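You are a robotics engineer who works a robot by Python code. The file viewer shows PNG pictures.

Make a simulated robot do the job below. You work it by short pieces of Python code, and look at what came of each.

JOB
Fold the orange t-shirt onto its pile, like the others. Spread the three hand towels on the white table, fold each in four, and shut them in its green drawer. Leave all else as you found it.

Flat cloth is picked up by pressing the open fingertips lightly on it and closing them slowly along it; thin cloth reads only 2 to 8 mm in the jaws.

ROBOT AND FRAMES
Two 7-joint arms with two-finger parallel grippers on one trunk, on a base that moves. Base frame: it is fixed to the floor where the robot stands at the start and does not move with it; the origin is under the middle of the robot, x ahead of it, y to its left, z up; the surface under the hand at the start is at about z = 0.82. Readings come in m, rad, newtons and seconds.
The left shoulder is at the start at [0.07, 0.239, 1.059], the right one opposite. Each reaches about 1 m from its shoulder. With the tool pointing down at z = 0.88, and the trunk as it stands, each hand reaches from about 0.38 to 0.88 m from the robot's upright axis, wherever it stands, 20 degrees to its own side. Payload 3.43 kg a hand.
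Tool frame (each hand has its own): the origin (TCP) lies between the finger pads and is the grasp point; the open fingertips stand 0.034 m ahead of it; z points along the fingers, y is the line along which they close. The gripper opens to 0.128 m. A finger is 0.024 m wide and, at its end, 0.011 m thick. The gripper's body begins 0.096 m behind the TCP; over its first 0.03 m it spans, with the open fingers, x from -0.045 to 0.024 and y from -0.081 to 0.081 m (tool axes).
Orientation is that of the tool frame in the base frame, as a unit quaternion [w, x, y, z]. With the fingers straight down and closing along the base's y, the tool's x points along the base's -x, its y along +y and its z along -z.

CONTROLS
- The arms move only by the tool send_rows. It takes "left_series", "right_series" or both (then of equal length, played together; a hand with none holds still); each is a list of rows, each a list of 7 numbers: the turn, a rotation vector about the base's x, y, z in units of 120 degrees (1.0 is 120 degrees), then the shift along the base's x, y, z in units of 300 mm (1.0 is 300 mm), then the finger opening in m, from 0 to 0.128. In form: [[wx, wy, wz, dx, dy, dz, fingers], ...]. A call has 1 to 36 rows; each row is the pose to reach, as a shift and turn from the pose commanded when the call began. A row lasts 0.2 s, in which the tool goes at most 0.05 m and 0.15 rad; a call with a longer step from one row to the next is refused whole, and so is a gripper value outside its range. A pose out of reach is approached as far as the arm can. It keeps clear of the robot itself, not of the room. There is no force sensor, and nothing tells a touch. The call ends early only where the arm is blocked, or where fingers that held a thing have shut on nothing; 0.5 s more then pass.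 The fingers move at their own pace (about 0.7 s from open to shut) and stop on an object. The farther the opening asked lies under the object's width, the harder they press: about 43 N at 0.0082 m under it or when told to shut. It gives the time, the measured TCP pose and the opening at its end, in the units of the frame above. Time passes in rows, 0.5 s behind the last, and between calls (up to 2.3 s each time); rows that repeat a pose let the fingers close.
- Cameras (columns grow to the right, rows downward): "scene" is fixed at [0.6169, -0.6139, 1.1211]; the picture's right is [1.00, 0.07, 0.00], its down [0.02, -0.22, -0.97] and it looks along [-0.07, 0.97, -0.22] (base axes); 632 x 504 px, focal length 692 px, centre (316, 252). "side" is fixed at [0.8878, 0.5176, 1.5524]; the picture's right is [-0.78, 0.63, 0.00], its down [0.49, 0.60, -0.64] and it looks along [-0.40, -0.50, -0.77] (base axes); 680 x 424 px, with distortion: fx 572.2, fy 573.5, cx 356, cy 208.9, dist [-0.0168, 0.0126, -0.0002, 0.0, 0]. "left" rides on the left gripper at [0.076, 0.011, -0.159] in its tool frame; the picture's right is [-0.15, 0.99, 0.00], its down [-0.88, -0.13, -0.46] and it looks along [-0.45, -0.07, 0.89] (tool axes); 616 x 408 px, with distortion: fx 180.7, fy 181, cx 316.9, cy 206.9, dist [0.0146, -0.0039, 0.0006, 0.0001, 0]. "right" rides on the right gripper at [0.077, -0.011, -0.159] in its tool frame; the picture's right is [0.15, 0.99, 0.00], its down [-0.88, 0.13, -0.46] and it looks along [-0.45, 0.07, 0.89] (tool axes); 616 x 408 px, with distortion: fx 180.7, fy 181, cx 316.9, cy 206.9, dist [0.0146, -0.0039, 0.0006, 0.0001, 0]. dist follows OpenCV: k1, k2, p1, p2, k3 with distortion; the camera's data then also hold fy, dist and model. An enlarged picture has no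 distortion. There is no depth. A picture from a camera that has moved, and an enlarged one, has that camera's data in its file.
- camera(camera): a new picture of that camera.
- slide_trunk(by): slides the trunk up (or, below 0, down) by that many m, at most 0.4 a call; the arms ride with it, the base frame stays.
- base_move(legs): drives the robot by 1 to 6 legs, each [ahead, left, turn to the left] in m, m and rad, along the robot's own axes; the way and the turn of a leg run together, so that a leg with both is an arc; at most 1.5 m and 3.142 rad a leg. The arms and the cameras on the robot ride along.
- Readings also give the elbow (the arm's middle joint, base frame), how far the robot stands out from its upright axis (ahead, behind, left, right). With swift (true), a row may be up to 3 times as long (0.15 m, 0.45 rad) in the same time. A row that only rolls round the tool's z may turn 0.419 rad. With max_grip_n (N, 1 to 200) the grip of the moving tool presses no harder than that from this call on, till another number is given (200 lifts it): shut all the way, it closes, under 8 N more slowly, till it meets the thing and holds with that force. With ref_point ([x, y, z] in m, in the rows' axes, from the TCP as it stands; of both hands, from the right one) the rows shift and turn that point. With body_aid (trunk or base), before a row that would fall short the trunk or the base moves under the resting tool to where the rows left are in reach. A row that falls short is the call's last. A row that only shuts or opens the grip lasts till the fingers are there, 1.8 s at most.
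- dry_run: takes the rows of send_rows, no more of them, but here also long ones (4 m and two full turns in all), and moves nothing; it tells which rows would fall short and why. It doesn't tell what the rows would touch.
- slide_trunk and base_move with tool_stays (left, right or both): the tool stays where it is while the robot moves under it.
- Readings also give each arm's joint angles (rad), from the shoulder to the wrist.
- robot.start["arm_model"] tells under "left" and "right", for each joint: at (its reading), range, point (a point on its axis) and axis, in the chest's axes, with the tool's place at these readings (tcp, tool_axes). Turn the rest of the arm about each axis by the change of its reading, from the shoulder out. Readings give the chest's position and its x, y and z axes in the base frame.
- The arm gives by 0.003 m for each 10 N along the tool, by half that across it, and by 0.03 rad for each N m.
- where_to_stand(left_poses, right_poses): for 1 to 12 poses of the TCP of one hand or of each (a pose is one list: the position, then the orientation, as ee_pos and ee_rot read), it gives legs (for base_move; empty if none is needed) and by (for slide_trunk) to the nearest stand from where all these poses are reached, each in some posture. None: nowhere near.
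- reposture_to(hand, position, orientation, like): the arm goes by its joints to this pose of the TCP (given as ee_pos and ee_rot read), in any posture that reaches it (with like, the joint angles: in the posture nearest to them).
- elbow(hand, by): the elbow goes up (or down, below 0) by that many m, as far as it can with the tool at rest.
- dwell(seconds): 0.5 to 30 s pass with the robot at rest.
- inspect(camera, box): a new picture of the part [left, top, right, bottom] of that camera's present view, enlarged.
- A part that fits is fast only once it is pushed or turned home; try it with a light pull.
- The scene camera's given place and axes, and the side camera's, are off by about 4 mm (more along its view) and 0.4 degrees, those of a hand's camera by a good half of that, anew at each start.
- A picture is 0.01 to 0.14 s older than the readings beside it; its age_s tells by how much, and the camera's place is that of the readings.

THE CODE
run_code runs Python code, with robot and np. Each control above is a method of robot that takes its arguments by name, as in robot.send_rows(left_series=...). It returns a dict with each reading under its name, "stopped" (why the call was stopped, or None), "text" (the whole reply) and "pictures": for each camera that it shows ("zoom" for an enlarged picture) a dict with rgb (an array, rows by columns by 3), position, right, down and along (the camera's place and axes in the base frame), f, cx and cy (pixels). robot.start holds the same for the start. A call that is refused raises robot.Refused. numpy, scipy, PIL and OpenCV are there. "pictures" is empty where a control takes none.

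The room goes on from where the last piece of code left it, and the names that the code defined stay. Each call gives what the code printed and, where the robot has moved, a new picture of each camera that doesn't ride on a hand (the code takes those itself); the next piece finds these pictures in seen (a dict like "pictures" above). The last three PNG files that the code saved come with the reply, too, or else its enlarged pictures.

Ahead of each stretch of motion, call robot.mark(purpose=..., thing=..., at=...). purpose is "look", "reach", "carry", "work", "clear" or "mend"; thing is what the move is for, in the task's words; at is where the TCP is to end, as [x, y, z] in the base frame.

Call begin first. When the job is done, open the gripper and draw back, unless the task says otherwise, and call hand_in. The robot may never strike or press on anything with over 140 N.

Request:
begin()

```text
The code runs in /workdir/runs/start0.
time: 0.0
left_ee_pos: [0.5366, 0.4215, 0.9927]
left_ee_rot: [0.0, 0.0, 1.0, 0.0]
left_opening: 0.128
left_joint angles: [2.169, 1.108, -1.897, 1.826, 1.873, -1.71, 0.695]
left_elbow: [0.257, 0.609, 1.174]
right_ee_pos: [0.7205, -0.1497, 0.9554]
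right_ee_rot: [-0.001, 0.0, 1.0, -0.001]
right_opening: 0.128
right_joint angles: [1.799, 0.4, -1.614, 1.225, 1.751, -1.682, 0.833]
right_elbow: [0.467, -0.3761, 1.15]
trunk travel left (down, up): [-0.54, 0.4]
robot x, y, heading: [-0.0004, -0.0012, 0.003]
stands out: [0.78, 0.3, 0.69, 0.45]
chest position: [0.0045, 0.0012, 1.0591]
chest axes: [[1.0, 0.0, -0.0043], [0.0, 1.0, -0.0011], [0.0043, 0.0011, 1.0]]
at 0 s; pictures: scene, side
```

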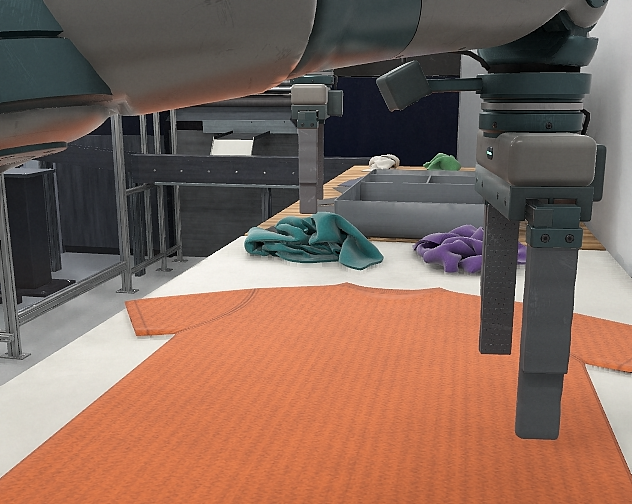

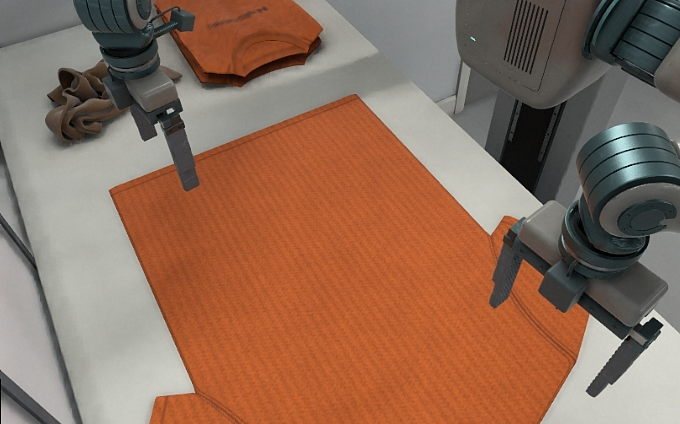

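```python
from PIL import Image
import json
print(robot.start.keys())
print({k:(v if k not in('pictures','text') else None) for k,v in robot.start.items()})
P={}
for c in ['left','right','scene','side']:
    r=robot.camera(camera=c)
    p=r['pictures'][c]; P[c]=p
    print(c,{k:v for k,v in p.items() if k!='rgb'})
for c in ['left','right']:
    Image.fromarray(P[c]['rgb']).resize((1232,816),Image.LANCZOS).save(c+'.png')
```

```text
dict_keys(['stopped', 'text', 'time', 'left_ee_pos', 'left_ee_rot', 'left_opening', 'left_joint angles', 'left_elbow', 'right_ee_pos', 'right_ee_rot', 'right_opening', 'right_joint angles', 'right_elbow', 'trunk travel left (down, up)', 'robot x, y, heading', 'stands out', 'chest position', 'chest axes', 'pictures', 'arm_model'])
{'stopped': None, 'text': None, 'time': 0.0, 'left_ee_pos': [0.5366, 0.4215, 0.9927], 'left_ee_rot': [0.0, 0.0, 1.0, 0.0], 'left_opening': 0.128, 'left_joint angles': [2.169, 1.108, -1.897, 1.826, 1.873, -1.71, 0.695], 'left_elbow': [0.257, 0.609, 1.174], 'right_ee_pos': [0.7205, -0.1497, 0.9554], 'right_ee_rot': [-0.001, 0.0, 1.0, -0.001], 'right_opening': 0.128, 'right_joint angles': [1.799, 0.4, -1.614, 1.225, 1.751, -1.682, 0.833], 'right_elbow': [0.467, -0.3761, 1.15], 'trunk travel left (down, up)': [-0.54, 0.4], 'robot x, y, heading': [-0.0004, -0.0012, 0.003], 'stands out': [0.78, 0.3, 0.69, 0.45], 'chest position': [0.0045, 0.0012, 1.0591], 'chest axes': [[1.0, 0.0, -0.0043], [0.0, 1.0, -0.0011], [0.0043, 0.0011, 1.0]], 'pictures': None, 'arm_model': {'left': {'at': [2.16927, 1.10759, -1.89735, 1.82492, 1.87274, -1.7113, 0.69534], 'range': [[-1.15192, 2.96706], [-0.40143, 2.56563], [-2.56563, 2.56563], [0.03491, 2.51327], [-2.86234, 2.86234], [-2.00713, 2.00713], [-3.00197, 3.00197]], 'point': [[0.0655, 0.1621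, 0.0008], [0.0655, 0.2382, 0.0009], [0.1128, 0.3532, 0.0336], [0.2519, 0.6076, 0.1169], [0.3525, 0.564, 0.1423], [0.5262, 0.4187, 0.1754], [0.5267, 0.4188, 0.1204]], 'axis': [[0.0, -1.0, -0.0011], [-0.5669, -0.0009, 0.8238], [-0.368, -0.8944, -0.2543], [0.3004, 0.1444, -0.9428], [-0.7592, 0.6346, -0.1447], [-0.6406, -0.7678, -0.0064], [-0.0077, -0.0019, 1.0]], 'slides': [False, False, False, False, False, False, False], 'tcp': [0.5281, 0.4192, -0.0606], 'tool_axes': [[-1.0, -0.0001, -0.0077], [-0.0001, 1.0, 0.0019], [0.0077, 0.0019, -1.0]]}, 'right': {'at': [1.79909, 0.39881, -1.61373, 1.22452, 1.75126, -1.68337, 0.83182], 'range': [[-1.15192, 2.96706], [-0.40143, 2.56563], [-2.56563, 2.56563], [0.03491, 2.51327], [-2.86234, 2.86234], [-2.00713, 2.00713], [-3.00197, 3.00197]], 'point': [[0.0655, -0.1645, 0.0005], [0.0655, -0.2406, 0.0004], [0.1807, -0.2906, 0.0276], [0.4623, -0.3771, 0.0927], [0.5575, -0.3201, 0.1114], [0.7106, -0.1521, 0.1384], [0.711, -0.1521, 0.0834]], 'axis': [[0.0, -1.0, -0.0011], [0.2304, 0.0011, -0.9731], [0.8967, -0.3886, 0.2119], [-0.214, 0.0384, 0.9761], [0.6688, 0.734, 0.1178], [0.7388, -0.6739, 0.0046], [0.0071, 0.001, -1.0]], 'slides': [False, False, False, False, False, False, False], 'tcp': [0.7123, -0.1519, -0.0976], 'tool_axes': [[-1.0, 0.0006, -0.0071], [0.0006, 1.0, 0.001], [0.0071, 0.001, -1.0]]}}}
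left {'position': array([0.4593, 0.4328, 1.1521]), 'right': array([1.462e-01, 9.892e-01, 8.000e-04]), 'down': array([ 0.8804, -0.1305,  0.4558]), 'along': array([ 0.451 , -0.0659, -0.8901]), 'f': 180.7, 'cx': 316.9, 'cy': 206.9, 'fy': 181.0, 'dist': array([ 0.0146, -0.0039,  0.0006,  0.0001,  0.    ]), 'model': 'radial', 'age_s': 0.085}
right {'position': array([ 0.6437, -0.1606,  1.1146]), 'right': array([-0.1461,  0.9893,  0.    ]), 'down': array([0.8808, 0.1301, 0.4553]), 'along': array([ 0.4504,  0.0666, -0.8904]), 'f': 180.7, 'cx': 316.9, 'cy': 206.9, 'fy': 181.0, 'dist': array([ 0.0146, -0.0039,  0.0006,  0.0001,  0.    ]), 'model': 'radial', 'age_s': 0.105}
scene {'position': array([ 0.6169, -0.6139,  1.1211]), 'right': array([0.9975, 0.0705, 0.    ]), 'down': array([ 0.0158, -0.2236, -0.9745]), 'along': array([-0.0687,  0.9721, -0.2242]), 'f': 692.4, 'cx': 316.0, 'cy': 252.0, 'age_s': 0.104}
side {'position': array([0.8878, 0.5176, 1.5524]), 'right': array([-0.7752,  0.6318,  0.    ]), 'down': array([ 0.4851,  0.5952, -0.6407]), 'along': array([-0.4047, -0.4966, -0.7678]), 'f': 572.2, 'cx': 356.0, 'cy': 208.9, 'fy': 573.5, 'dist': array([-0.0168,  0.0126, -0.0002,  0.    ,  0.    ]), 'model': 'radial', 'age_s': 0.109}
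at 0 s; pictures: left.png, right.png
```

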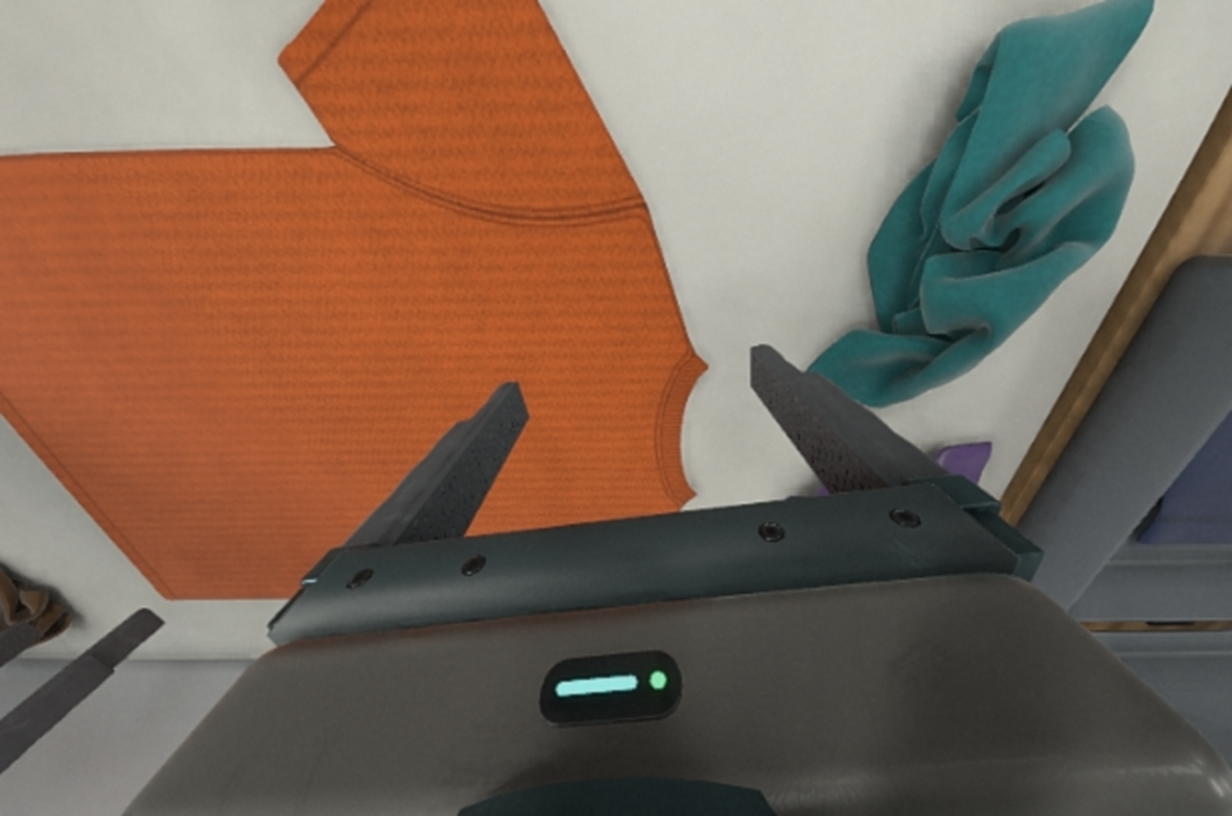

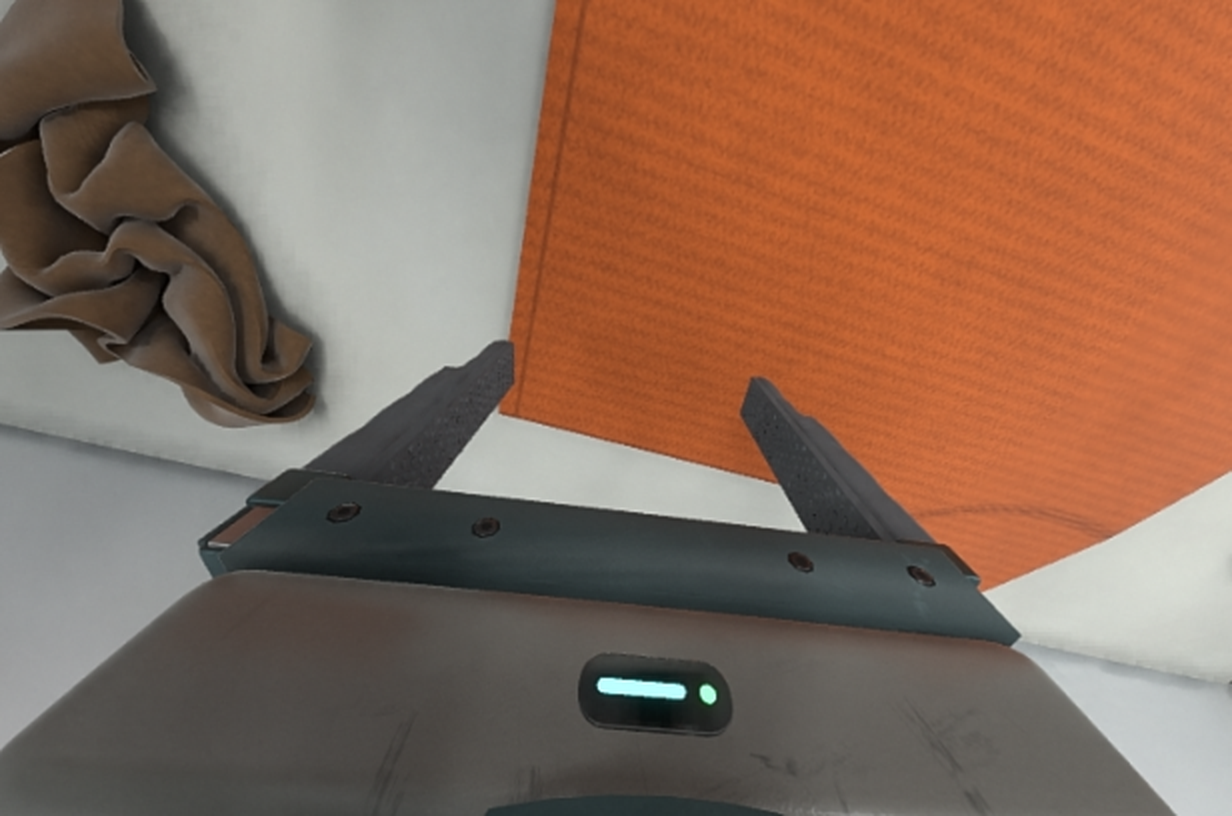

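```python
import cv2
from PIL import ImageDraw
from scipy.spatial.transform import Rotation as Rot
def proj(p,X):
    X=np.asarray(X,float); d=X-np.asarray(p['position'])
    x=d@p['right']; y=d@p['down']; z=d@p['along']
    zz=np.where(z>1e-3,z,1e-3)
    x=x/zz;y=y/zz
    if 'dist' in p and p['dist'] is not None:
        k1,k2,p1,p2,k3=p['dist']; r2=np.minimum(x*x+y*y,8)
        s=1+k1*r2+k2*r2**2+k3*r2**3
        x,y=x*s+2*p1*x*y+p2*(r2+2*x*x), y*s+p1*(r2+2*y*y)+2*p2*x*y
    u=p['f']*x+p['cx']; v=p.get('fy',p['f'])*y+p['cy']
    u=np.where(z>1e-3,u,-1e4)
    return np.stack([u,v],-1)
def ray(p,u,v):
    K=np.array([[p['f'],0,p['cx']],[0,p.get('fy',p['f']),p['cy']],[0,0,1]])
    D=np.array(p['dist']) if 'dist' in p and p['dist'] is not None else np.zeros(5)
    x,y=cv2.undistortPointsIter(np.array([[[u,v]]],float),K,D,None,None,(3,50,1e-9))[0,0]
    d=x*np.array(p['right'])+y*np.array(p['down'])+np.array(p['along'])
    return np.array(p['position']),d/np.linalg.norm(d)
def hit(p,u,v,z=0.82):
    o,d=ray(p,u,v); return o+d*(z-o[2])/d[2]
def tri(*obs):
    A=np.zeros((3,3));b=np.zeros(3);R=[]
    for p,u,v in obs:
        o,d=ray(p,u,v);M=np.eye(3)-np.outer(d,d);A+=M;b+=M@o;R.append((o,M))
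    X=np.linalg.solve(A,b)
    return X,[round(float(np.linalg.norm(M@(X-o))),4) for o,M in R]
def ortho(p,xr=(0.2,1.2),yr=(-1.0,1.0),z=0.82,s=600,grid=0.1,name=None,marks=()):
    # image: up=+x, left=+y
    xs=np.arange(xr[1],xr[0],-1/s); ys=np.arange(yr[1],yr[0],-1/s)
    Y,X=np.meshgrid(ys,xs)
    uv=proj(p,np.stack([X,Y,np.full_like(X,z)],-1)).astype(np.float32)
    im=cv2.remap(p['rgb'],uv[...,0],uv[...,1],cv2.INTER_CUBIC)
    if grid:
        ov=im.copy()
        for x in np.arange(np.ceil(xr[0]/grid)*grid,xr[1],grid):
            r=int(round((xr[1]-x)*s)); cv2.line(ov,(0,r),(im.shape[1],r),(0,255,255),1)
        for y in np.arange(np.ceil(yr[0]/grid)*grid,yr[1],grid):
            c=int(round((yr[1]-y)*s)); cv2.line(ov,(c,0),(c,im.shape[0]),(0,255,255),1)
        im=cv2.addWeighted(im,0.75,ov,0.25,0)
        for x in np.arange(np.ceil(xr[0]/grid)*grid,xr[1],grid):
            r=int(round((xr[1]-x)*s)); cv2.putText(im,'%.2f'%x,(2,r-2),0,0.4,(255,255,0),1)
        for y in np.arange(np.ceil(yr[0]/grid)*grid,yr[1],grid):
            c=int(round((yr[1]-y)*s)); cv2.putText(im,'%.2f'%y,(c+2,12),0,0.4,(255,255,0),1)
    for m in marks:
        cv2.circle(im,(int((yr[1]-m[1])*s),int((xr[1]-m[0])*s)),4,(255,0,255),1)
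    if name: Image.fromarray(im).save(name)
    return im
ortho(P['side'],name='o1.png')
z=robot.inspect(camera='side',box=[130,0,350,110])['pictures']['zoom']; Image.fromarray(z['rgb']).save('z1.png'); print(z['rgb'].shape)
z=robot.inspect(camera='scene',box=[220,120,620,300])['pictures']['zoom']; Image.fromarray(z['rgb']).save('z2.png')
```

```text
(423, 680, 3)
at 0 s; pictures: o1.png, z1.png, z2.png
```

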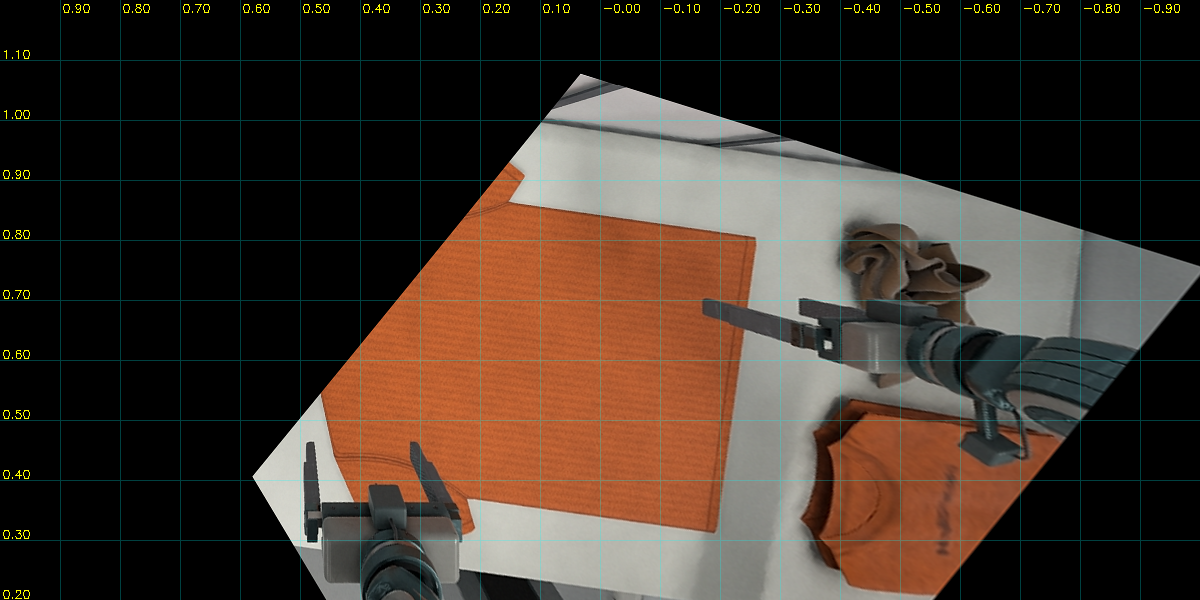

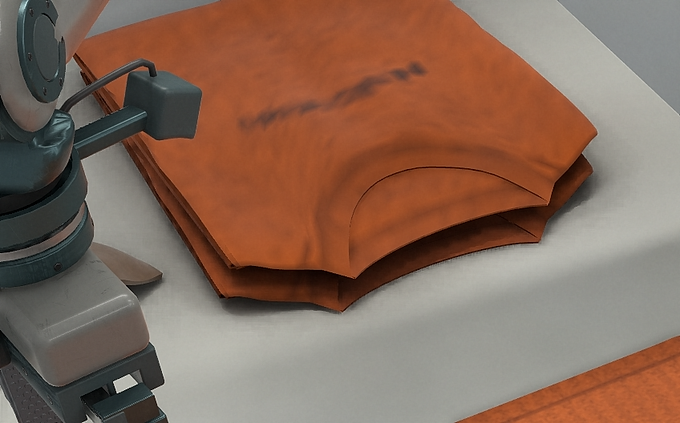

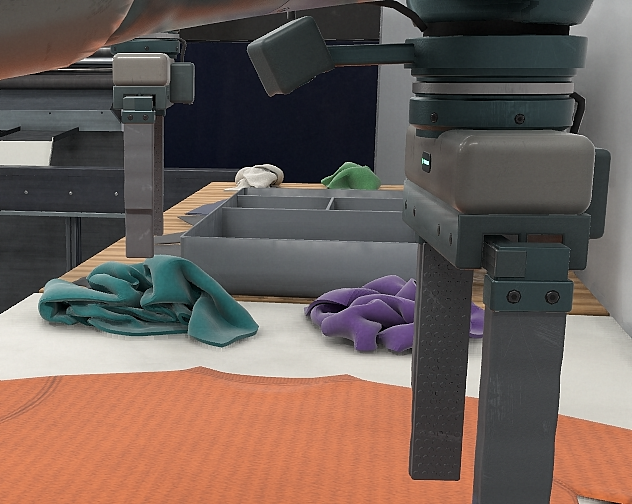

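```python
a=ortho(P['left'],xr=(0.1,1.2),yr=(-0.8,1.2),name='o1.png')
a=ortho(P['right'],xr=(0.1,1.2),yr=(-1.0,1.0),name='o2.png')
a=ortho(P['scene'],xr=(0.1,1.2),yr=(-0.6,1.4),name='o3.png')
print('hem far',tri((P['side'],109.5,190.5),(P['right'],249.5,206)),tri((P['side'],109.5,190.5),(P['left'],82,299)))
print('armpit near',tri((P['side'],491,235),(P['left'],167,73),(P['scene'],176,334)))
print('cuff near low',tri((P['side'],505,216),(P['left'],139,30),(P['scene'],137,337)))
print('shoulder near',tri((P['side'],577,359),(P['left'],323,100),(P['scene'],258,288)))
print('collar near',tri((P['left'],354,183),(P['scene'],347,283)))
print('collar far',tri((P['left'],348,248),(P['scene'],440,288)))
```

```text
hem far (array([ 0.80574483, -0.2579317 ,  0.82075322]), [0.0029, 0.0029]) (array([ 0.80397947, -0.24957753,  0.82741774]), [0.0016, 0.0016])
armpit near (array([0.3730107 , 0.22211987, 0.81919273]), [0.0049, 0.002, 0.0041])
cuff near low (array([0.32447534, 0.20972479, 0.81869198]), [0.0043, 0.0023, 0.005])
shoulder near (array([0.44270118, 0.44433773, 0.81972252]), [0.0061, 0.0017, 0.0071])
collar near (array([0.58953539, 0.48766336, 0.81511911]), [0.0008, 0.0008])
collar far (array([0.74178076, 0.46389977, 0.81869117]), [0.003, 0.003])
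at 0 s; pictures: o1.png, o2.png, o3.png
```

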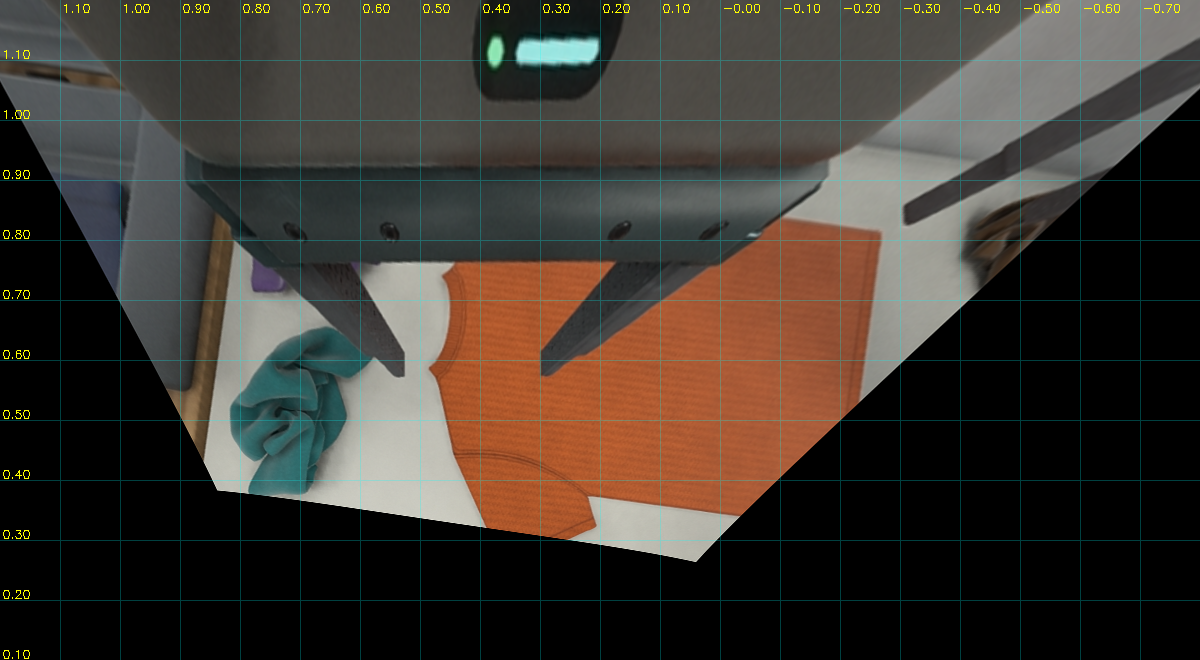

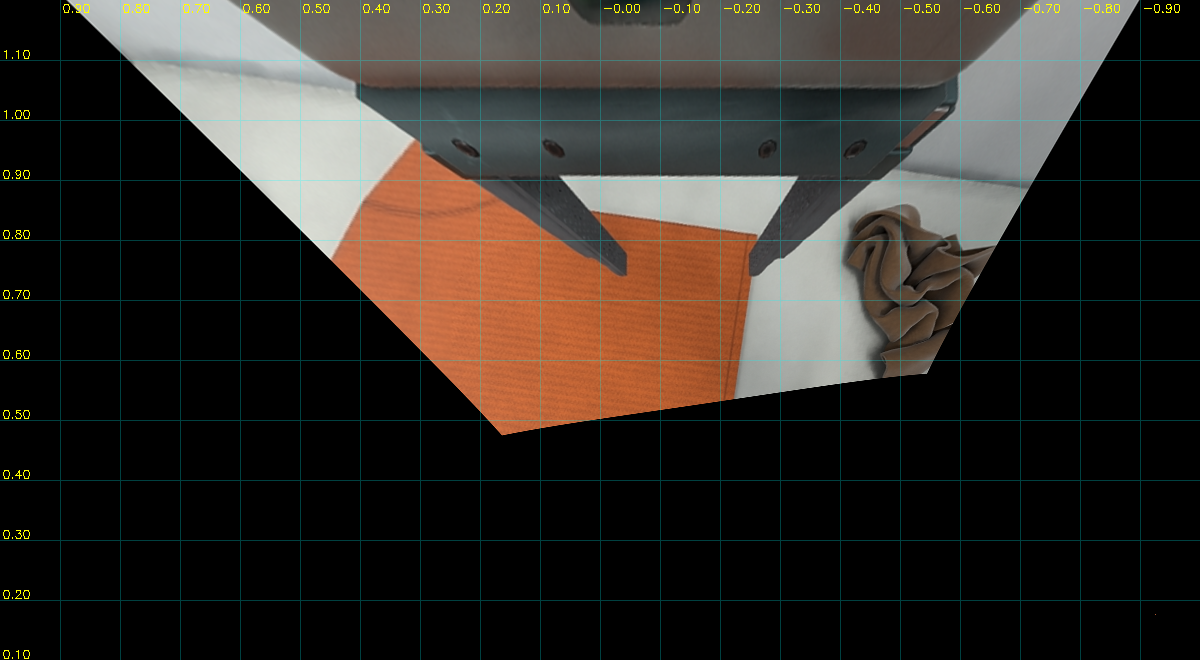

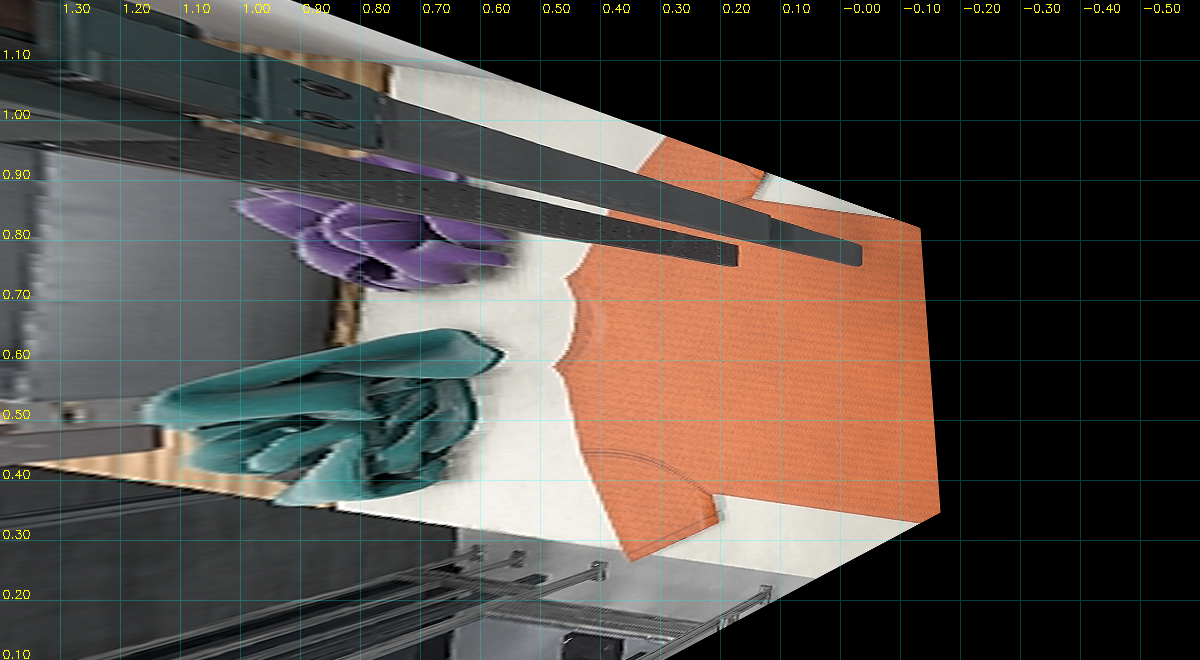

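```python
import time
TH=np.radians(-8.0)
U=np.array([np.cos(TH),np.sin(TH),0]); V=np.array([-np.sin(TH),np.cos(TH),0]); Z=np.array([0,0,1.])
RT=np.stack([U,V,Z],1)
def W(u,v,z): return RT@np.array([u,v,z],float)
def T(X): return np.round(RT.T@np.asarray(X,float),4)
zp=robot.inspect(camera='side',box=[130,0,350,110])['pictures']['zoom']
for h in [0.82,0.83,0.84,0.85,0.86,0.87]:
    a=[T(hit(zp,*q,h)) for q in [(354,277),(549,203),(232,266),(598,130),(75,57)]]
    b=[T(hit(zp,*q,h)) for q in [(342,311),(540,241),(222,296),(592,166)]]
    print(h,'top',[tuple(x[:2].round(3)) for x in a]); print('   bot',[tuple(x[:2].round(3)) for x in b])
for n,q in dict(hemfar=(109.5,190.5),hemnear=(357,94),pitnear=(491,235),pitfar=(196,393),cufffar=(156,396),sh=(577,359)).items(): print(n,T(hit(P['side'],*q,0.821)))
z=robot.inspect(camera='side',box=[170,40,280,108])['pictures']['zoom']; Image.fromarray(z['rgb']).save('z1.png')
z=robot.inspect(camera='scene',box=[105,275,215,360])['pictures']['zoom']; Image.fromarray(z['rgb']).save('z2.png')
z=robot.inspect(camera='scene',box=[335,250,455,330])['pictures']['zoom']; Image.fromarray(z['rgb']).save('z3.png')
```

```text
0.82 top [(np.float64(0.504), np.float64(-0.312)), (np.float64(0.352), np.float64(-0.318)), (np.float64(0.569), np.float64(-0.366)), (np.float64(0.279), np.float64(-0.38)), (np.float64(0.575), np.float64(-0.675))]
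   bot [(np.float64(0.525), np.float64(-0.283)), (np.float64(0.378), np.float64(-0.283)), (np.float64(0.587), np.float64(-0.339)), (np.float64(0.304), np.float64(-0.342))]
0.83 top [(np.float64(0.508), np.float64(-0.299)), (np.float64(0.358), np.float64(-0.305)), (np.float64(0.572), np.float64(-0.352)), (np.float64(0.286), np.float64(-0.366)), (np.float64(0.578), np.float64(-0.657))]
   bot [(np.float64(0.529), np.float64(-0.27)), (np.float64(0.384), np.float64(-0.27)), (np.float64(0.59), np.float64(-0.325)), (np.float64(0.311), np.float64(-0.329))]
0.84 top [(np.float64(0.512), np.float64(-0.286)), (np.float64(0.364), np.float64(-0.292)), (np.float64(0.576), np.float64(-0.338)), (np.float64(0.293), np.float64(-0.352)), (np.float64(0.581), np.float64(-0.64))]
   bot [(np.float64(0.533), np.float64(-0.258)), (np.float64(0.39), np.float64(-0.258)), (np.float64(0.593), np.float64(-0.312)), (np.float64(0.318), np.float64(-0.315))]
0.85 top [(np.float64(0.516), np.float64(-0.273)), (np.float64(0.371), np.float64(-0.279)), (np.float64(0.579), np.float64(-0.325)), (np.float64(0.3), np.float64(-0.338)), (np.float64(0.585), np.float64(-0.622))]
   bot [(np.float64(0.537), np.float64(-0.245)), (np.float64(0.396), np.float64(-0.245)), (np.float64(0.596), np.float64(-0.299)), (np.float64(0.325), np.float64(-0.302))]
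0.86 top [(np.float64(0.52), np.float64(-0.26)), (np.float64(0.377), np.float64(-0.266)), (np.float64(0.582), np.float64(-0.311)), (np.float64(0.308), np.float64(-0.324)), (np.float64(0.588), np.float64(-0.604))]
   bot [(np.float64(0.541), np.float64(-0.233)), (np.float64(0.402), np.float64(-0.232)), (np.float64(0.599), np.float64(-0.285)), (np.float64(0.332), np.float64(-0.288))]
0.87 top [(np.float64(0.524), np.float64(-0.247)), (np.float64(0.383), np.float64(-0.253)), (np.float64(0.585), np.float64(-0.297)), (np.float64(0.315), np.float64(-0.31)), (np.float64(0.591), np.float64(-0.586))]
   bot [(np.float64(0.544), np.float64(-0.22)), (np.float64(0.407), np.float64(-0.22)), (np.float64(0.602), np.float64(-0.272)), (np.float64(0.339), np.float64(-0.275))]
hemfar [ 0.8317 -0.14    0.821 ]
hemnear [ 0.3349 -0.1405  0.821 ]
pitnear [0.334  0.2728 0.821 ]
pitfar [0.8343 0.2744 0.821 ]
cufffar [0.8809 0.2511 0.821 ]
sh [0.3705 0.4994 0.821 ]
at 0 s; pictures: z1.png, z2.png, z3.png
```

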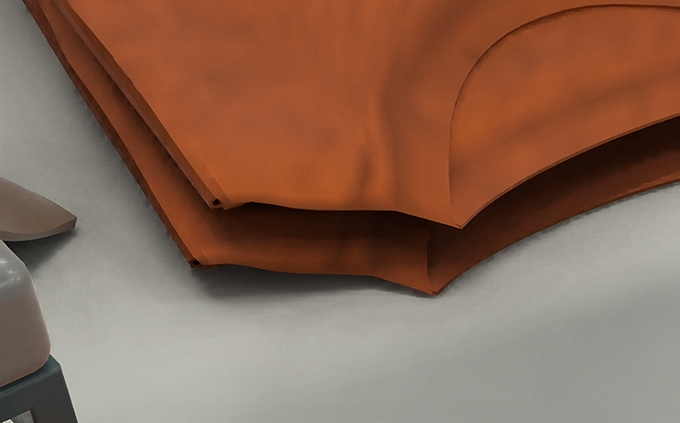

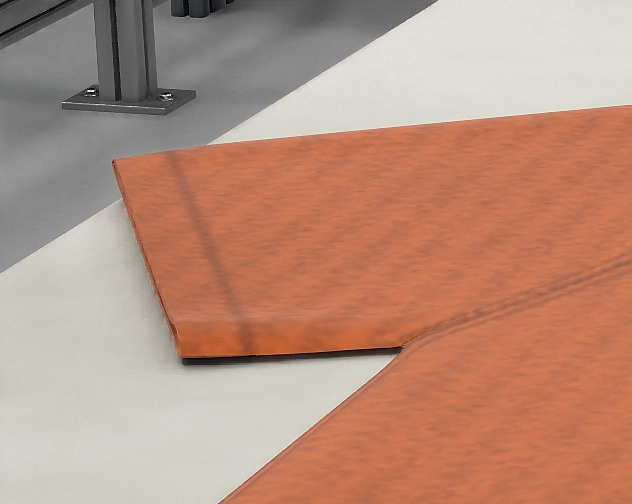

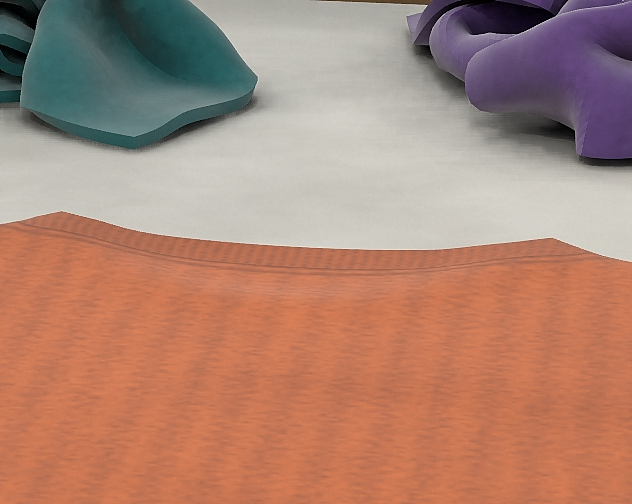

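```python
for q in [(127,292),(14,357),(165,270),(180,260),(40,295)]: print('floor',T(hit(P['scene'],*q,0.0)))
for q in [(455,118),(440,110),(520,180)]: print('side floor',T(hit(P['side'],*q,0.0)))
for q in [(490,140),(525,150),(560,150),(545,108),(460,50)]:
    o,d=ray(P['side'],*q); print(q,[np.round(o+d*(y-o[1])/d[1],3) for y in (-0.1,0,0.1)])
z=robot.inspect(camera='side',box=[400,0,680,220])['pictures']['zoom']; Image.fromarray(np.clip(z['rgb']*1.6,0,255).astype('uint8')).save('z1.png')
AM=robot.start['arm_model']
def fk(h,q,full=False):
    m=AM[h]; R=np.eye(3); t=np.zeros(3); ax=[];pt=[]
    for i in range(7):
        a=np.array(m['axis'][i]); a=a/np.linalg.norm(a); p=np.array(m['point'][i])
        ax.append(R@a); pt.append(R@p+t)
        Ri=Rot.from_rotvec(a*(q[i]-m['at'][i])).as_matrix()
        t=t+R@(p-Ri@p); R=R@Ri
    X=R@np.array(m['tcp'])+t; RR=R@np.array(m['tool_axes']).T
    return (X,RR,np.array(ax),np.array(pt)) if full else (X,RR)
def ik(h,X,R,q0,it=120):
    q=np.array(q0,float); lo,hi=np.array(AM[h]['range']).T
    for k in range(it):
        x,r,ax,pt=fk(h,q,True)
        e=np.r_[X-x,0.3*Rot.from_matrix(R@r.T).as_rotvec()]
        if np.linalg.norm(e)<3e-4: break
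        J=np.r_[np.cross(ax,x-pt).T,0.3*ax.T]
        for _ in range(2):
            dq=J.T@np.linalg.solve(J@J.T+1e-3*np.eye(6),e)
            bl=((q<=lo+0.051)&(dq<0))|((q>=hi-0.051)&(dq>0))
            if not bl.any(): break
            J[:,bl]=0
        q=np.clip(q+dq*min(1,0.3/np.abs(dq).max()),lo+0.05,hi-0.05)
    return q,np.linalg.norm(e)
R0=np.diag([-1.,1,-1])
def ori(yaw=0,tu=0,tv=0):
    # table axes: yaw about z, then fingers lean toward +u by tu and toward +v by tv (degrees)
    return RT@Rot.from_rotvec(np.radians([tv,-tu,0])).as_matrix()@Rot.from_euler('z',yaw,degrees=True).as_matrix()@R0
def reach(h,uvz,R,base=(0,0,0),cz=1.059,q0=None):
    Rb=Rot.from_euler('z',TH+np.radians(base[2])).as_matrix()
    q,e=ik(h,Rb.T@(W(*uvz)-W(base[0],base[1],cz)),Rb.T@R,q0 if q0 is not None else AM[h]['at'])
    return q.round(2),round(e,4)
for cz in (1.059,1.2,1.3):
  for b in (-0.1,-0.17):
    print(cz,b,reach('left',(0.25,0.36,0.854),ori(60),(b,0.11,0),cz),reach('left',(0.65,0.36,0.87),ori(90,-25),(b,0.11,0),cz))
    print('      ',reach('right',(0.36,-0.12,0.854),ori(-90),(b,0.11,0),cz),reach('right',(0.54,-0.12,0.87),ori(-90,-25),(b,0.11,0),cz))
```

```text
floor [-1.1725  3.009   0.    ]
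floor [-1.1807  1.9759  0.    ]
floor [-1.1699  3.5299  0.    ]
floor [-1.1838  3.8087  0.    ]
floor [-1.6278  2.8497  0.    ]
side floor [-0.4579 -0.675   0.    ]
side floor [-0.4352 -0.7466  0.    ]
side floor [-0.4535 -0.277   0.    ]
(490, 140) [array([-0.06 , -0.1  ,  0.537]), array([0.093, 0.   , 0.701]), array([0.247, 0.1  , 0.866])]
(525, 150) [array([-0.251, -0.1  ,  0.384]), array([-0.067,  0.   ,  0.573]), array([0.118, 0.1  , 0.762])]
(560, 150) [array([-0.473, -0.1  ,  0.247]), array([-0.252,  0.   ,  0.459]), array([-0.032,  0.1  ,  0.67 ])]
(545, 108) [array([-0.288, -0.1  ,  0.522]), array([-0.097,  0.   ,  0.689]), array([0.093, 0.1  , 0.855])]
(460, 50) [array([ 0.119, -0.1  ,  0.886]), array([0.244, 0.   , 0.994]), array([0.368, 0.1  , 1.102])]
1.059 -0.1 (array([ 2.05,  0.95, -2.05,  2.46,  1.76, -1.32,  2.46]), np.float64(0.0326)) (array([ 1.65,  0.08, -2.2 ,  0.17,  2.23, -1.96,  1.64]), np.float64(0.0137))
       (array([ 1.8 ,  0.88, -1.76,  2.25,  1.68, -1.47,  2.93]), np.float64(0.0001)) (array([ 1.71,  0.49, -1.78,  1.17,  2.02, -1.83,  2.26]), np.float64(0.0002))
1.059 -0.17 (array([ 2.02,  0.93, -2.04,  2.38,  1.7 , -1.32,  2.42]), np.float64(0.0001)) (array([ 1.68,  0.17, -1.99,  0.38,  2.07, -1.83,  1.76]), np.float64(0.0725))
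       (array([ 1.77,  0.81, -1.76,  2.03,  1.68, -1.47,  2.77]), np.float64(0.0)) (array([ 1.66,  0.27, -1.79,  0.67,  1.94, -1.93,  1.98]), np.float64(0.0001))
1.2 -0.1 (array([ 1.69,  0.91, -2.18,  2.46,  1.25, -1.2 ,  2.63]), np.float64(0.0178)) (array([ 1.46,  0.08, -2.08,  0.18,  2.09, -1.77,  1.64]), np.float64(0.02))
       (array([ 1.5 ,  0.86, -1.84,  2.21,  1.35, -1.34,  2.95]), np.float64(0.0003)) (array([ 1.51,  0.46, -1.82,  1.12,  1.9 , -1.66,  2.2 ]), np.float64(0.0001))
1.2 -0.17 (array([ 1.71,  0.89, -2.14,  2.33,  1.31, -1.18,  2.51]), np.float64(0.0002)) (array([ 1.52,  0.16, -2.06,  0.38,  2.1 , -1.64,  1.75]), np.float64(0.0774))
       (array([ 1.53,  0.79, -1.84,  1.99,  1.42, -1.32,  2.79]), np.float64(0.0)) (array([ 1.47,  0.23, -1.8 ,  0.57,  1.88, -1.77,  1.9 ]), np.float64(0.0001))
1.3 -0.1 (array([ 1.42,  0.89, -2.19,  2.38,  0.93, -1.17,  2.71]), np.float64(0.0001)) (array([ 1.31,  0.04, -2.09,  0.08,  2.11, -1.66,  1.59]), np.float64(0.0395))
       (array([ 1.33,  0.82, -1.9 ,  2.09,  1.16, -1.23,  2.95]), np.float64(0.0001)) (array([ 1.36,  0.4 , -1.83,  0.97,  1.84, -1.56,  2.12]), np.float64(0.0001))
1.3 -0.17 (array([ 1.49,  0.84, -2.17,  2.2 ,  1.1 , -1.09,  2.54]), np.float64(0.0)) (array([ 1.4 ,  0.16, -2.07,  0.38,  2.09, -1.5 ,  1.74]), np.float64(0.0924))
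       (array([ 1.35,  0.75, -1.87,  1.88,  1.27, -1.2 ,  2.78]), np.float64(0.0)) (array([ 1.3 ,  0.06, -1.82,  0.17,  1.83, -1.69,  1.68]), np.float64(0.0058))
at 0 s; pictures: z1.png
```

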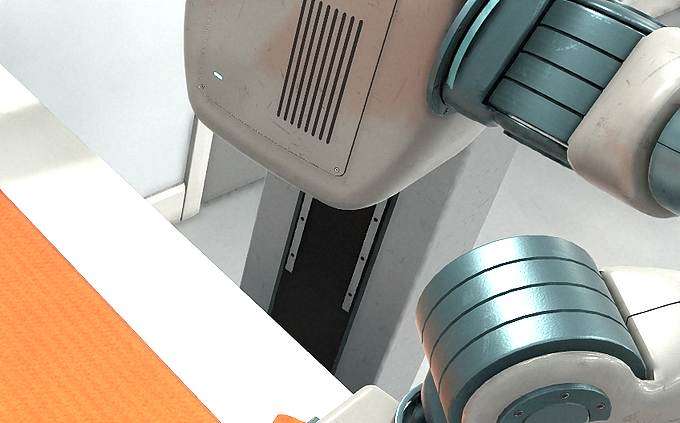

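```python
from scipy.interpolate import PchipInterpolator
from scipy.spatial.transform import Slerp
S={'r':robot.start}; CMD={}
def q2R(q): return Rot.from_quat([q[1],q[2],q[3],q[0]]).as_matrix()
def R2q(R): x,y,z,w=Rot.from_matrix(R).as_quat(); return [w,x,y,z]
def sync(r,hands=('left','right')):
    for h in hands:
        o=CMD[h][2] if h in CMD else r[h+'_opening']
        CMD[h]=[np.array(r[h+'_ee_pos'],float),q2R(r[h+'_ee_rot']),o]
sync(robot.start)
def base_uv(r=None):
    r=r or S['r']; x,y,th=r['robot x, y, heading']; t=T([x,y,0]); return t[0],t[1],np.degrees(th-TH)
def show(r=None):
    r=r or S['r']
    print('t',r['time'],'stopped',r['stopped'],'base',np.round(base_uv(r),3),'chest z',r['chest position'][2])
    for h in ('left','right'):
        e=Rot.from_matrix(q2R(r[h+'_ee_rot'])@CMD[h][1].T).magnitude()
        print(' ',h,T(r[h+'_ee_pos']),'cmd',T(CMD[h][0]),'rot err %.3f'%e,'open',r[h+'_opening'],'q',np.round(r[h+'_joint angles'],2),'elbow',T(r[h+'_elbow']).round(2))
def drive(u,v,hd=0,**kw):
    x,y,th=S['r']['robot x, y, heading']; d=W(u,v,0)[:2]-[x,y]; dth=TH+np.radians(hd)-th
    a=th+dth/2; k=1 if abs(dth)<1e-6 else (dth/2)/np.sin(dth/2)
    leg=[float(k*(np.cos(a)*d[0]+np.sin(a)*d[1])),float(k*(-np.sin(a)*d[0]+np.cos(a)*d[1])),float(dth)]
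    r=robot.base_move(legs=[leg],**kw); S['r']=r; sync(r); 
    if r['stopped']: print(r['text'])
    return r
def trunk(by,**kw):
    r=robot.slide_trunk(by=float(by),**kw); S['r']=r; sync(r)
    if r['stopped']: print(r['text'])
    return r
def cam(c): 
    P[c]=robot.camera(camera=c)['pictures'][c]; return P[c]
def save(p,name,k=2):
    im=Image.fromarray(p['rgb']); im.resize((int(im.width*k),int(im.height*k)),Image.LANCZOS).save(name)
def zoom(c,box,name=None):
    z=robot.inspect(camera=c,box=[int(b) for b in box])['pictures']['zoom']
    if name: Image.fromarray(z['rgb']).save(name)
    return z
def top(p,ur=(0.15,1.05),vr=(-0.75,0.95),z=0.82,s=700,grid=0.1,name=None,marks=(),gain=1):
    us=np.arange(ur[1],ur[0],-1/s); vs=np.arange(vr[1],vr[0],-1/s)
    Vv,Uu=np.meshgrid(vs,us)
    uv=proj(p,np.stack([Uu,Vv,np.full_like(Uu,z)],-1)@RT.T).astype(np.float32)
    im=cv2.remap(p['rgb'],uv[...,0],uv[...,1],cv2.INTER_CUBIC)
    if gain!=1: im=np.clip(im*float(gain),0,255).astype('uint8')
    if grid:
        ov=im.copy(); gu=np.arange(np.ceil(ur[0]/grid-1e-6)*grid,ur[1],grid); gv=np.arange(np.ceil(vr[0]/grid-1e-6)*grid,vr[1],grid)
        for x in gu: r=int(round((ur[1]-x)*s)); cv2.line(ov,(0,r),(im.shape[1],r),(0,255,255),1)
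        for y in gv: c=int(round((vr[1]-y)*s)); cv2.line(ov,(c,0),(c,im.shape[0]),(0,255,255),1)
        im=cv2.addWeighted(im,0.78,ov,0.22,0)
        for x in gu: cv2.putText(im,'%.2f'%x,(2,int(round((ur[1]-x)*s))-2),0,0.4,(255,255,0),1)
        for y in gv: cv2.putText(im,'%.2f'%y,(int(round((vr[1]-y)*s))+2,12),0,0.4,(255,255,0),1)
    for m in marks: cv2.circle(im,(int((vr[1]-m[1])*s),int((ur[1]-m[0])*s)),4,(255,0,255),1)
    if name: Image.fromarray(im).save(name)
    return im
robot.mark(purpose='reach',thing='orange t-shirt',at=W(0.26,0.37,0.86).tolist())
t0=time.time()
drive(-0.13,0.08); trunk(0.17); show(); print(time.time()-t0)
save(cam('left'),'l.png',1.5); save(cam('right'),'r.png',1.5)
top(P['right'],name='o1.png',z=0.85)
```

```text
t 4.8 stopped None base [-0.129  0.081 -0.365] chest z 1.2283
  left [0.4095 0.5028 1.1619] cmd [0.4095 0.5028 1.1619] rot err 0.000 open 0.128 q [ 2.17  1.11 -1.9   1.82  1.87 -1.71  0.7 ] elbow [0.13 0.69 1.34]
  right [ 0.5924 -0.0692  1.1239] cmd [ 0.5924 -0.0692  1.1239] rot err 0.000 open 0.128 q [ 1.8   0.4  -1.61  1.23  1.75 -1.68  0.83] elbow [ 0.34 -0.29  1.32]
3.716273069381714
at 5 s; pictures: scene, side, l.png, r.png, o1.png
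```

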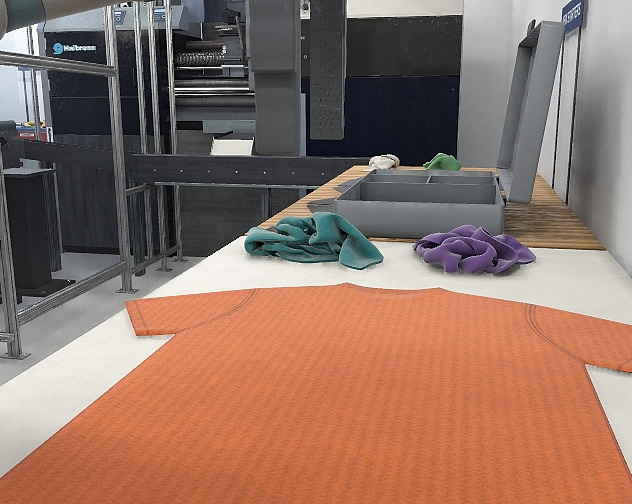

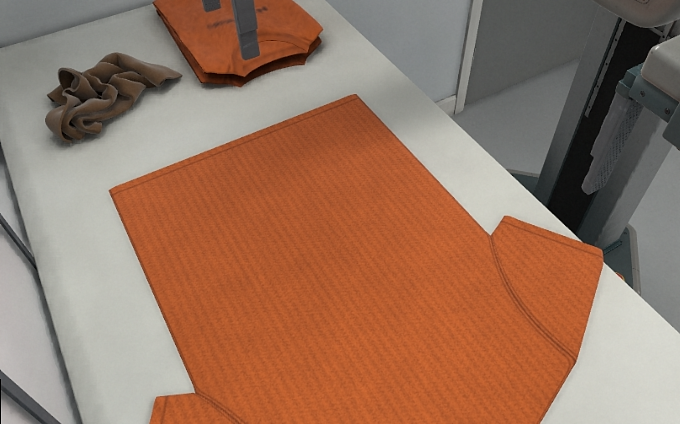

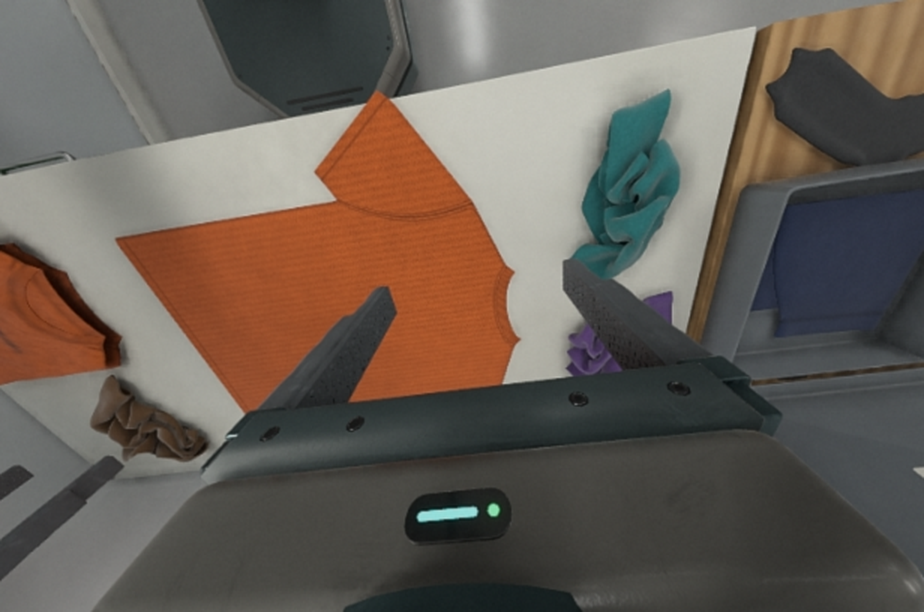

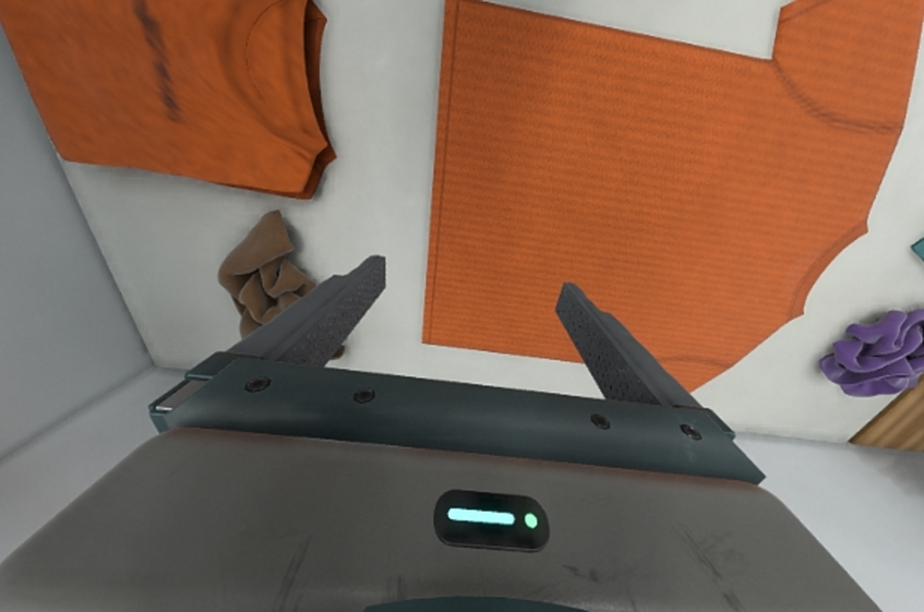

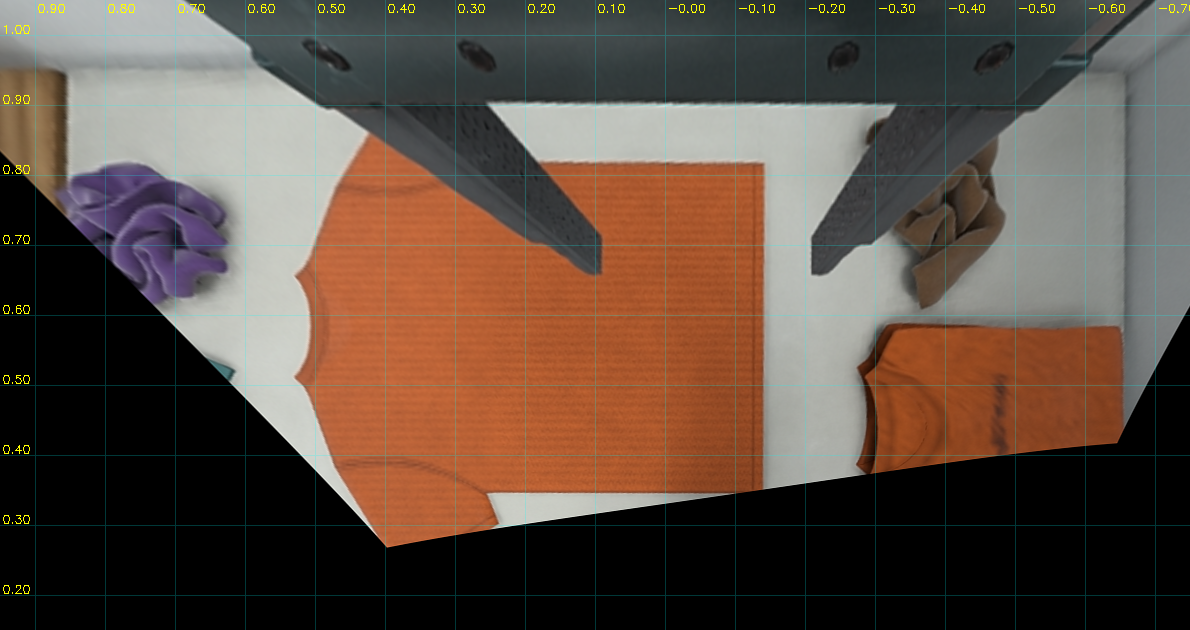

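```python
cam('side');cam('scene')
zl=zoom('left',[0,60,120,140],'z1.png')
zl2=zoom('left',[0,140,120,270],'z2.png')
zr=zoom('right',[150,0,250,140],'z3.png')
L=P['left'];Rr=P['right'];Sd=P['side']
def t3(*o): X,e=tri(*o); return T(X),e
print('hem near',t3((L,116/1.5,238/1.5),(Sd,357,94)))
print('pit near',t3((L,335/1.5,201/1.5),(Sd,491,235),(Rr,772/1.5,59/1.5)))
print('cuff low',t3((L,315/1.5,173/1.5),(Sd,505,216),(Rr,780/1.5,8/1.5)))
print('cuff top',t3((L,378/1.5,90/1.5),(Sd,603,250)))
print('collar',t3((L,514/1.5,271/1.5),(Rr,868/1.5,232/1.5)),t3((L,521/1.5,341/1.5),(Rr,804/1.5,315/1.5)))
print('hem far',t3((Rr,422/1.5,342/1.5),(Sd,109.5,190.5)))
print('table corner',T(hit(L,756/1.5,27/1.5,0.82)),T(hit(L,0,175/1.5,0.82)))
print('pile far collar corner',t3((Rr,303/1.5,193/1.5),(zp,232,266)),'far crease corner',t3((Rr,62/1.5,160/1.5),(zp,75,57)),'tip',t3((Rr,328/1.5,146/1.5),(zp,354,277)))
for zz in (0.1,0.2,0.3): print('base',zz,[T(hit(L,a/1.5,b/1.5,zz))[:2] for a,b in [(290,117),(232,82),(410,58),(390,95)]])
for zz in (0.6,0.7,0.75): print('handle',zz,[T(hit(L,a/1.5,b/1.5,zz))[:2] for a,b in [(0,166),(68,153)]])
```

```text
hem near (array([ 0.3438, -0.1258,  0.8347]), [0.0001, 0.0001])
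pit near (array([0.3393, 0.2746, 0.8288]), [0.0027, 0.002, 0.0021])
cuff low (array([0.2941, 0.2565, 0.827 ]), [0.003, 0.0014, 0.0023])
cuff top (array([0.2107, 0.3914, 0.8315]), [0.0004, 0.0004])
collar (array([0.5109, 0.5623, 0.8278]), [0.0013, 0.0013]) (array([0.6667, 0.563 , 0.83  ]), [0.0015, 0.0015])
hem far (array([ 0.8333, -0.1418,  0.8216]), [0.0023, 0.0023])
table corner [0.219  0.9122 0.82  ] [ 0.2214 -0.2625  0.82  ]
pile far collar corner (array([ 0.5796, -0.3247,  0.8505]), [0.0008, 0.0008]) far crease corner (array([ 0.5828, -0.655 ,  0.8385]), [0.0071, 0.0071]) tip (array([ 0.5132, -0.2872,  0.84  ]), [0.0017, 0.0017])
base 0.1 [array([ 0.0574, -0.1362]), array([-0.067 , -0.2908]), array([-0.0387,  0.3436]), array([0.0481, 0.2469])]
base 0.2 [array([ 0.08  , -0.0829]), array([-0.0343, -0.2249]), array([-0.0083,  0.3576]), array([0.0714, 0.2688])]
base 0.3 [array([ 0.1025, -0.0297]), array([-0.0015, -0.159 ]), array([0.0221, 0.3716]), array([0.0947, 0.2907])]
handle 0.6 [array([ 0.1559, -0.5862]), array([ 0.159 , -0.4026])]
handle 0.7 [array([ 0.1804, -0.4336]), array([ 0.1831, -0.2755])]
handle 0.75 [array([ 0.1926, -0.3573]), array([ 0.1951, -0.2119])]
at 5 s; pictures: z1.png, z2.png, z3.png
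```

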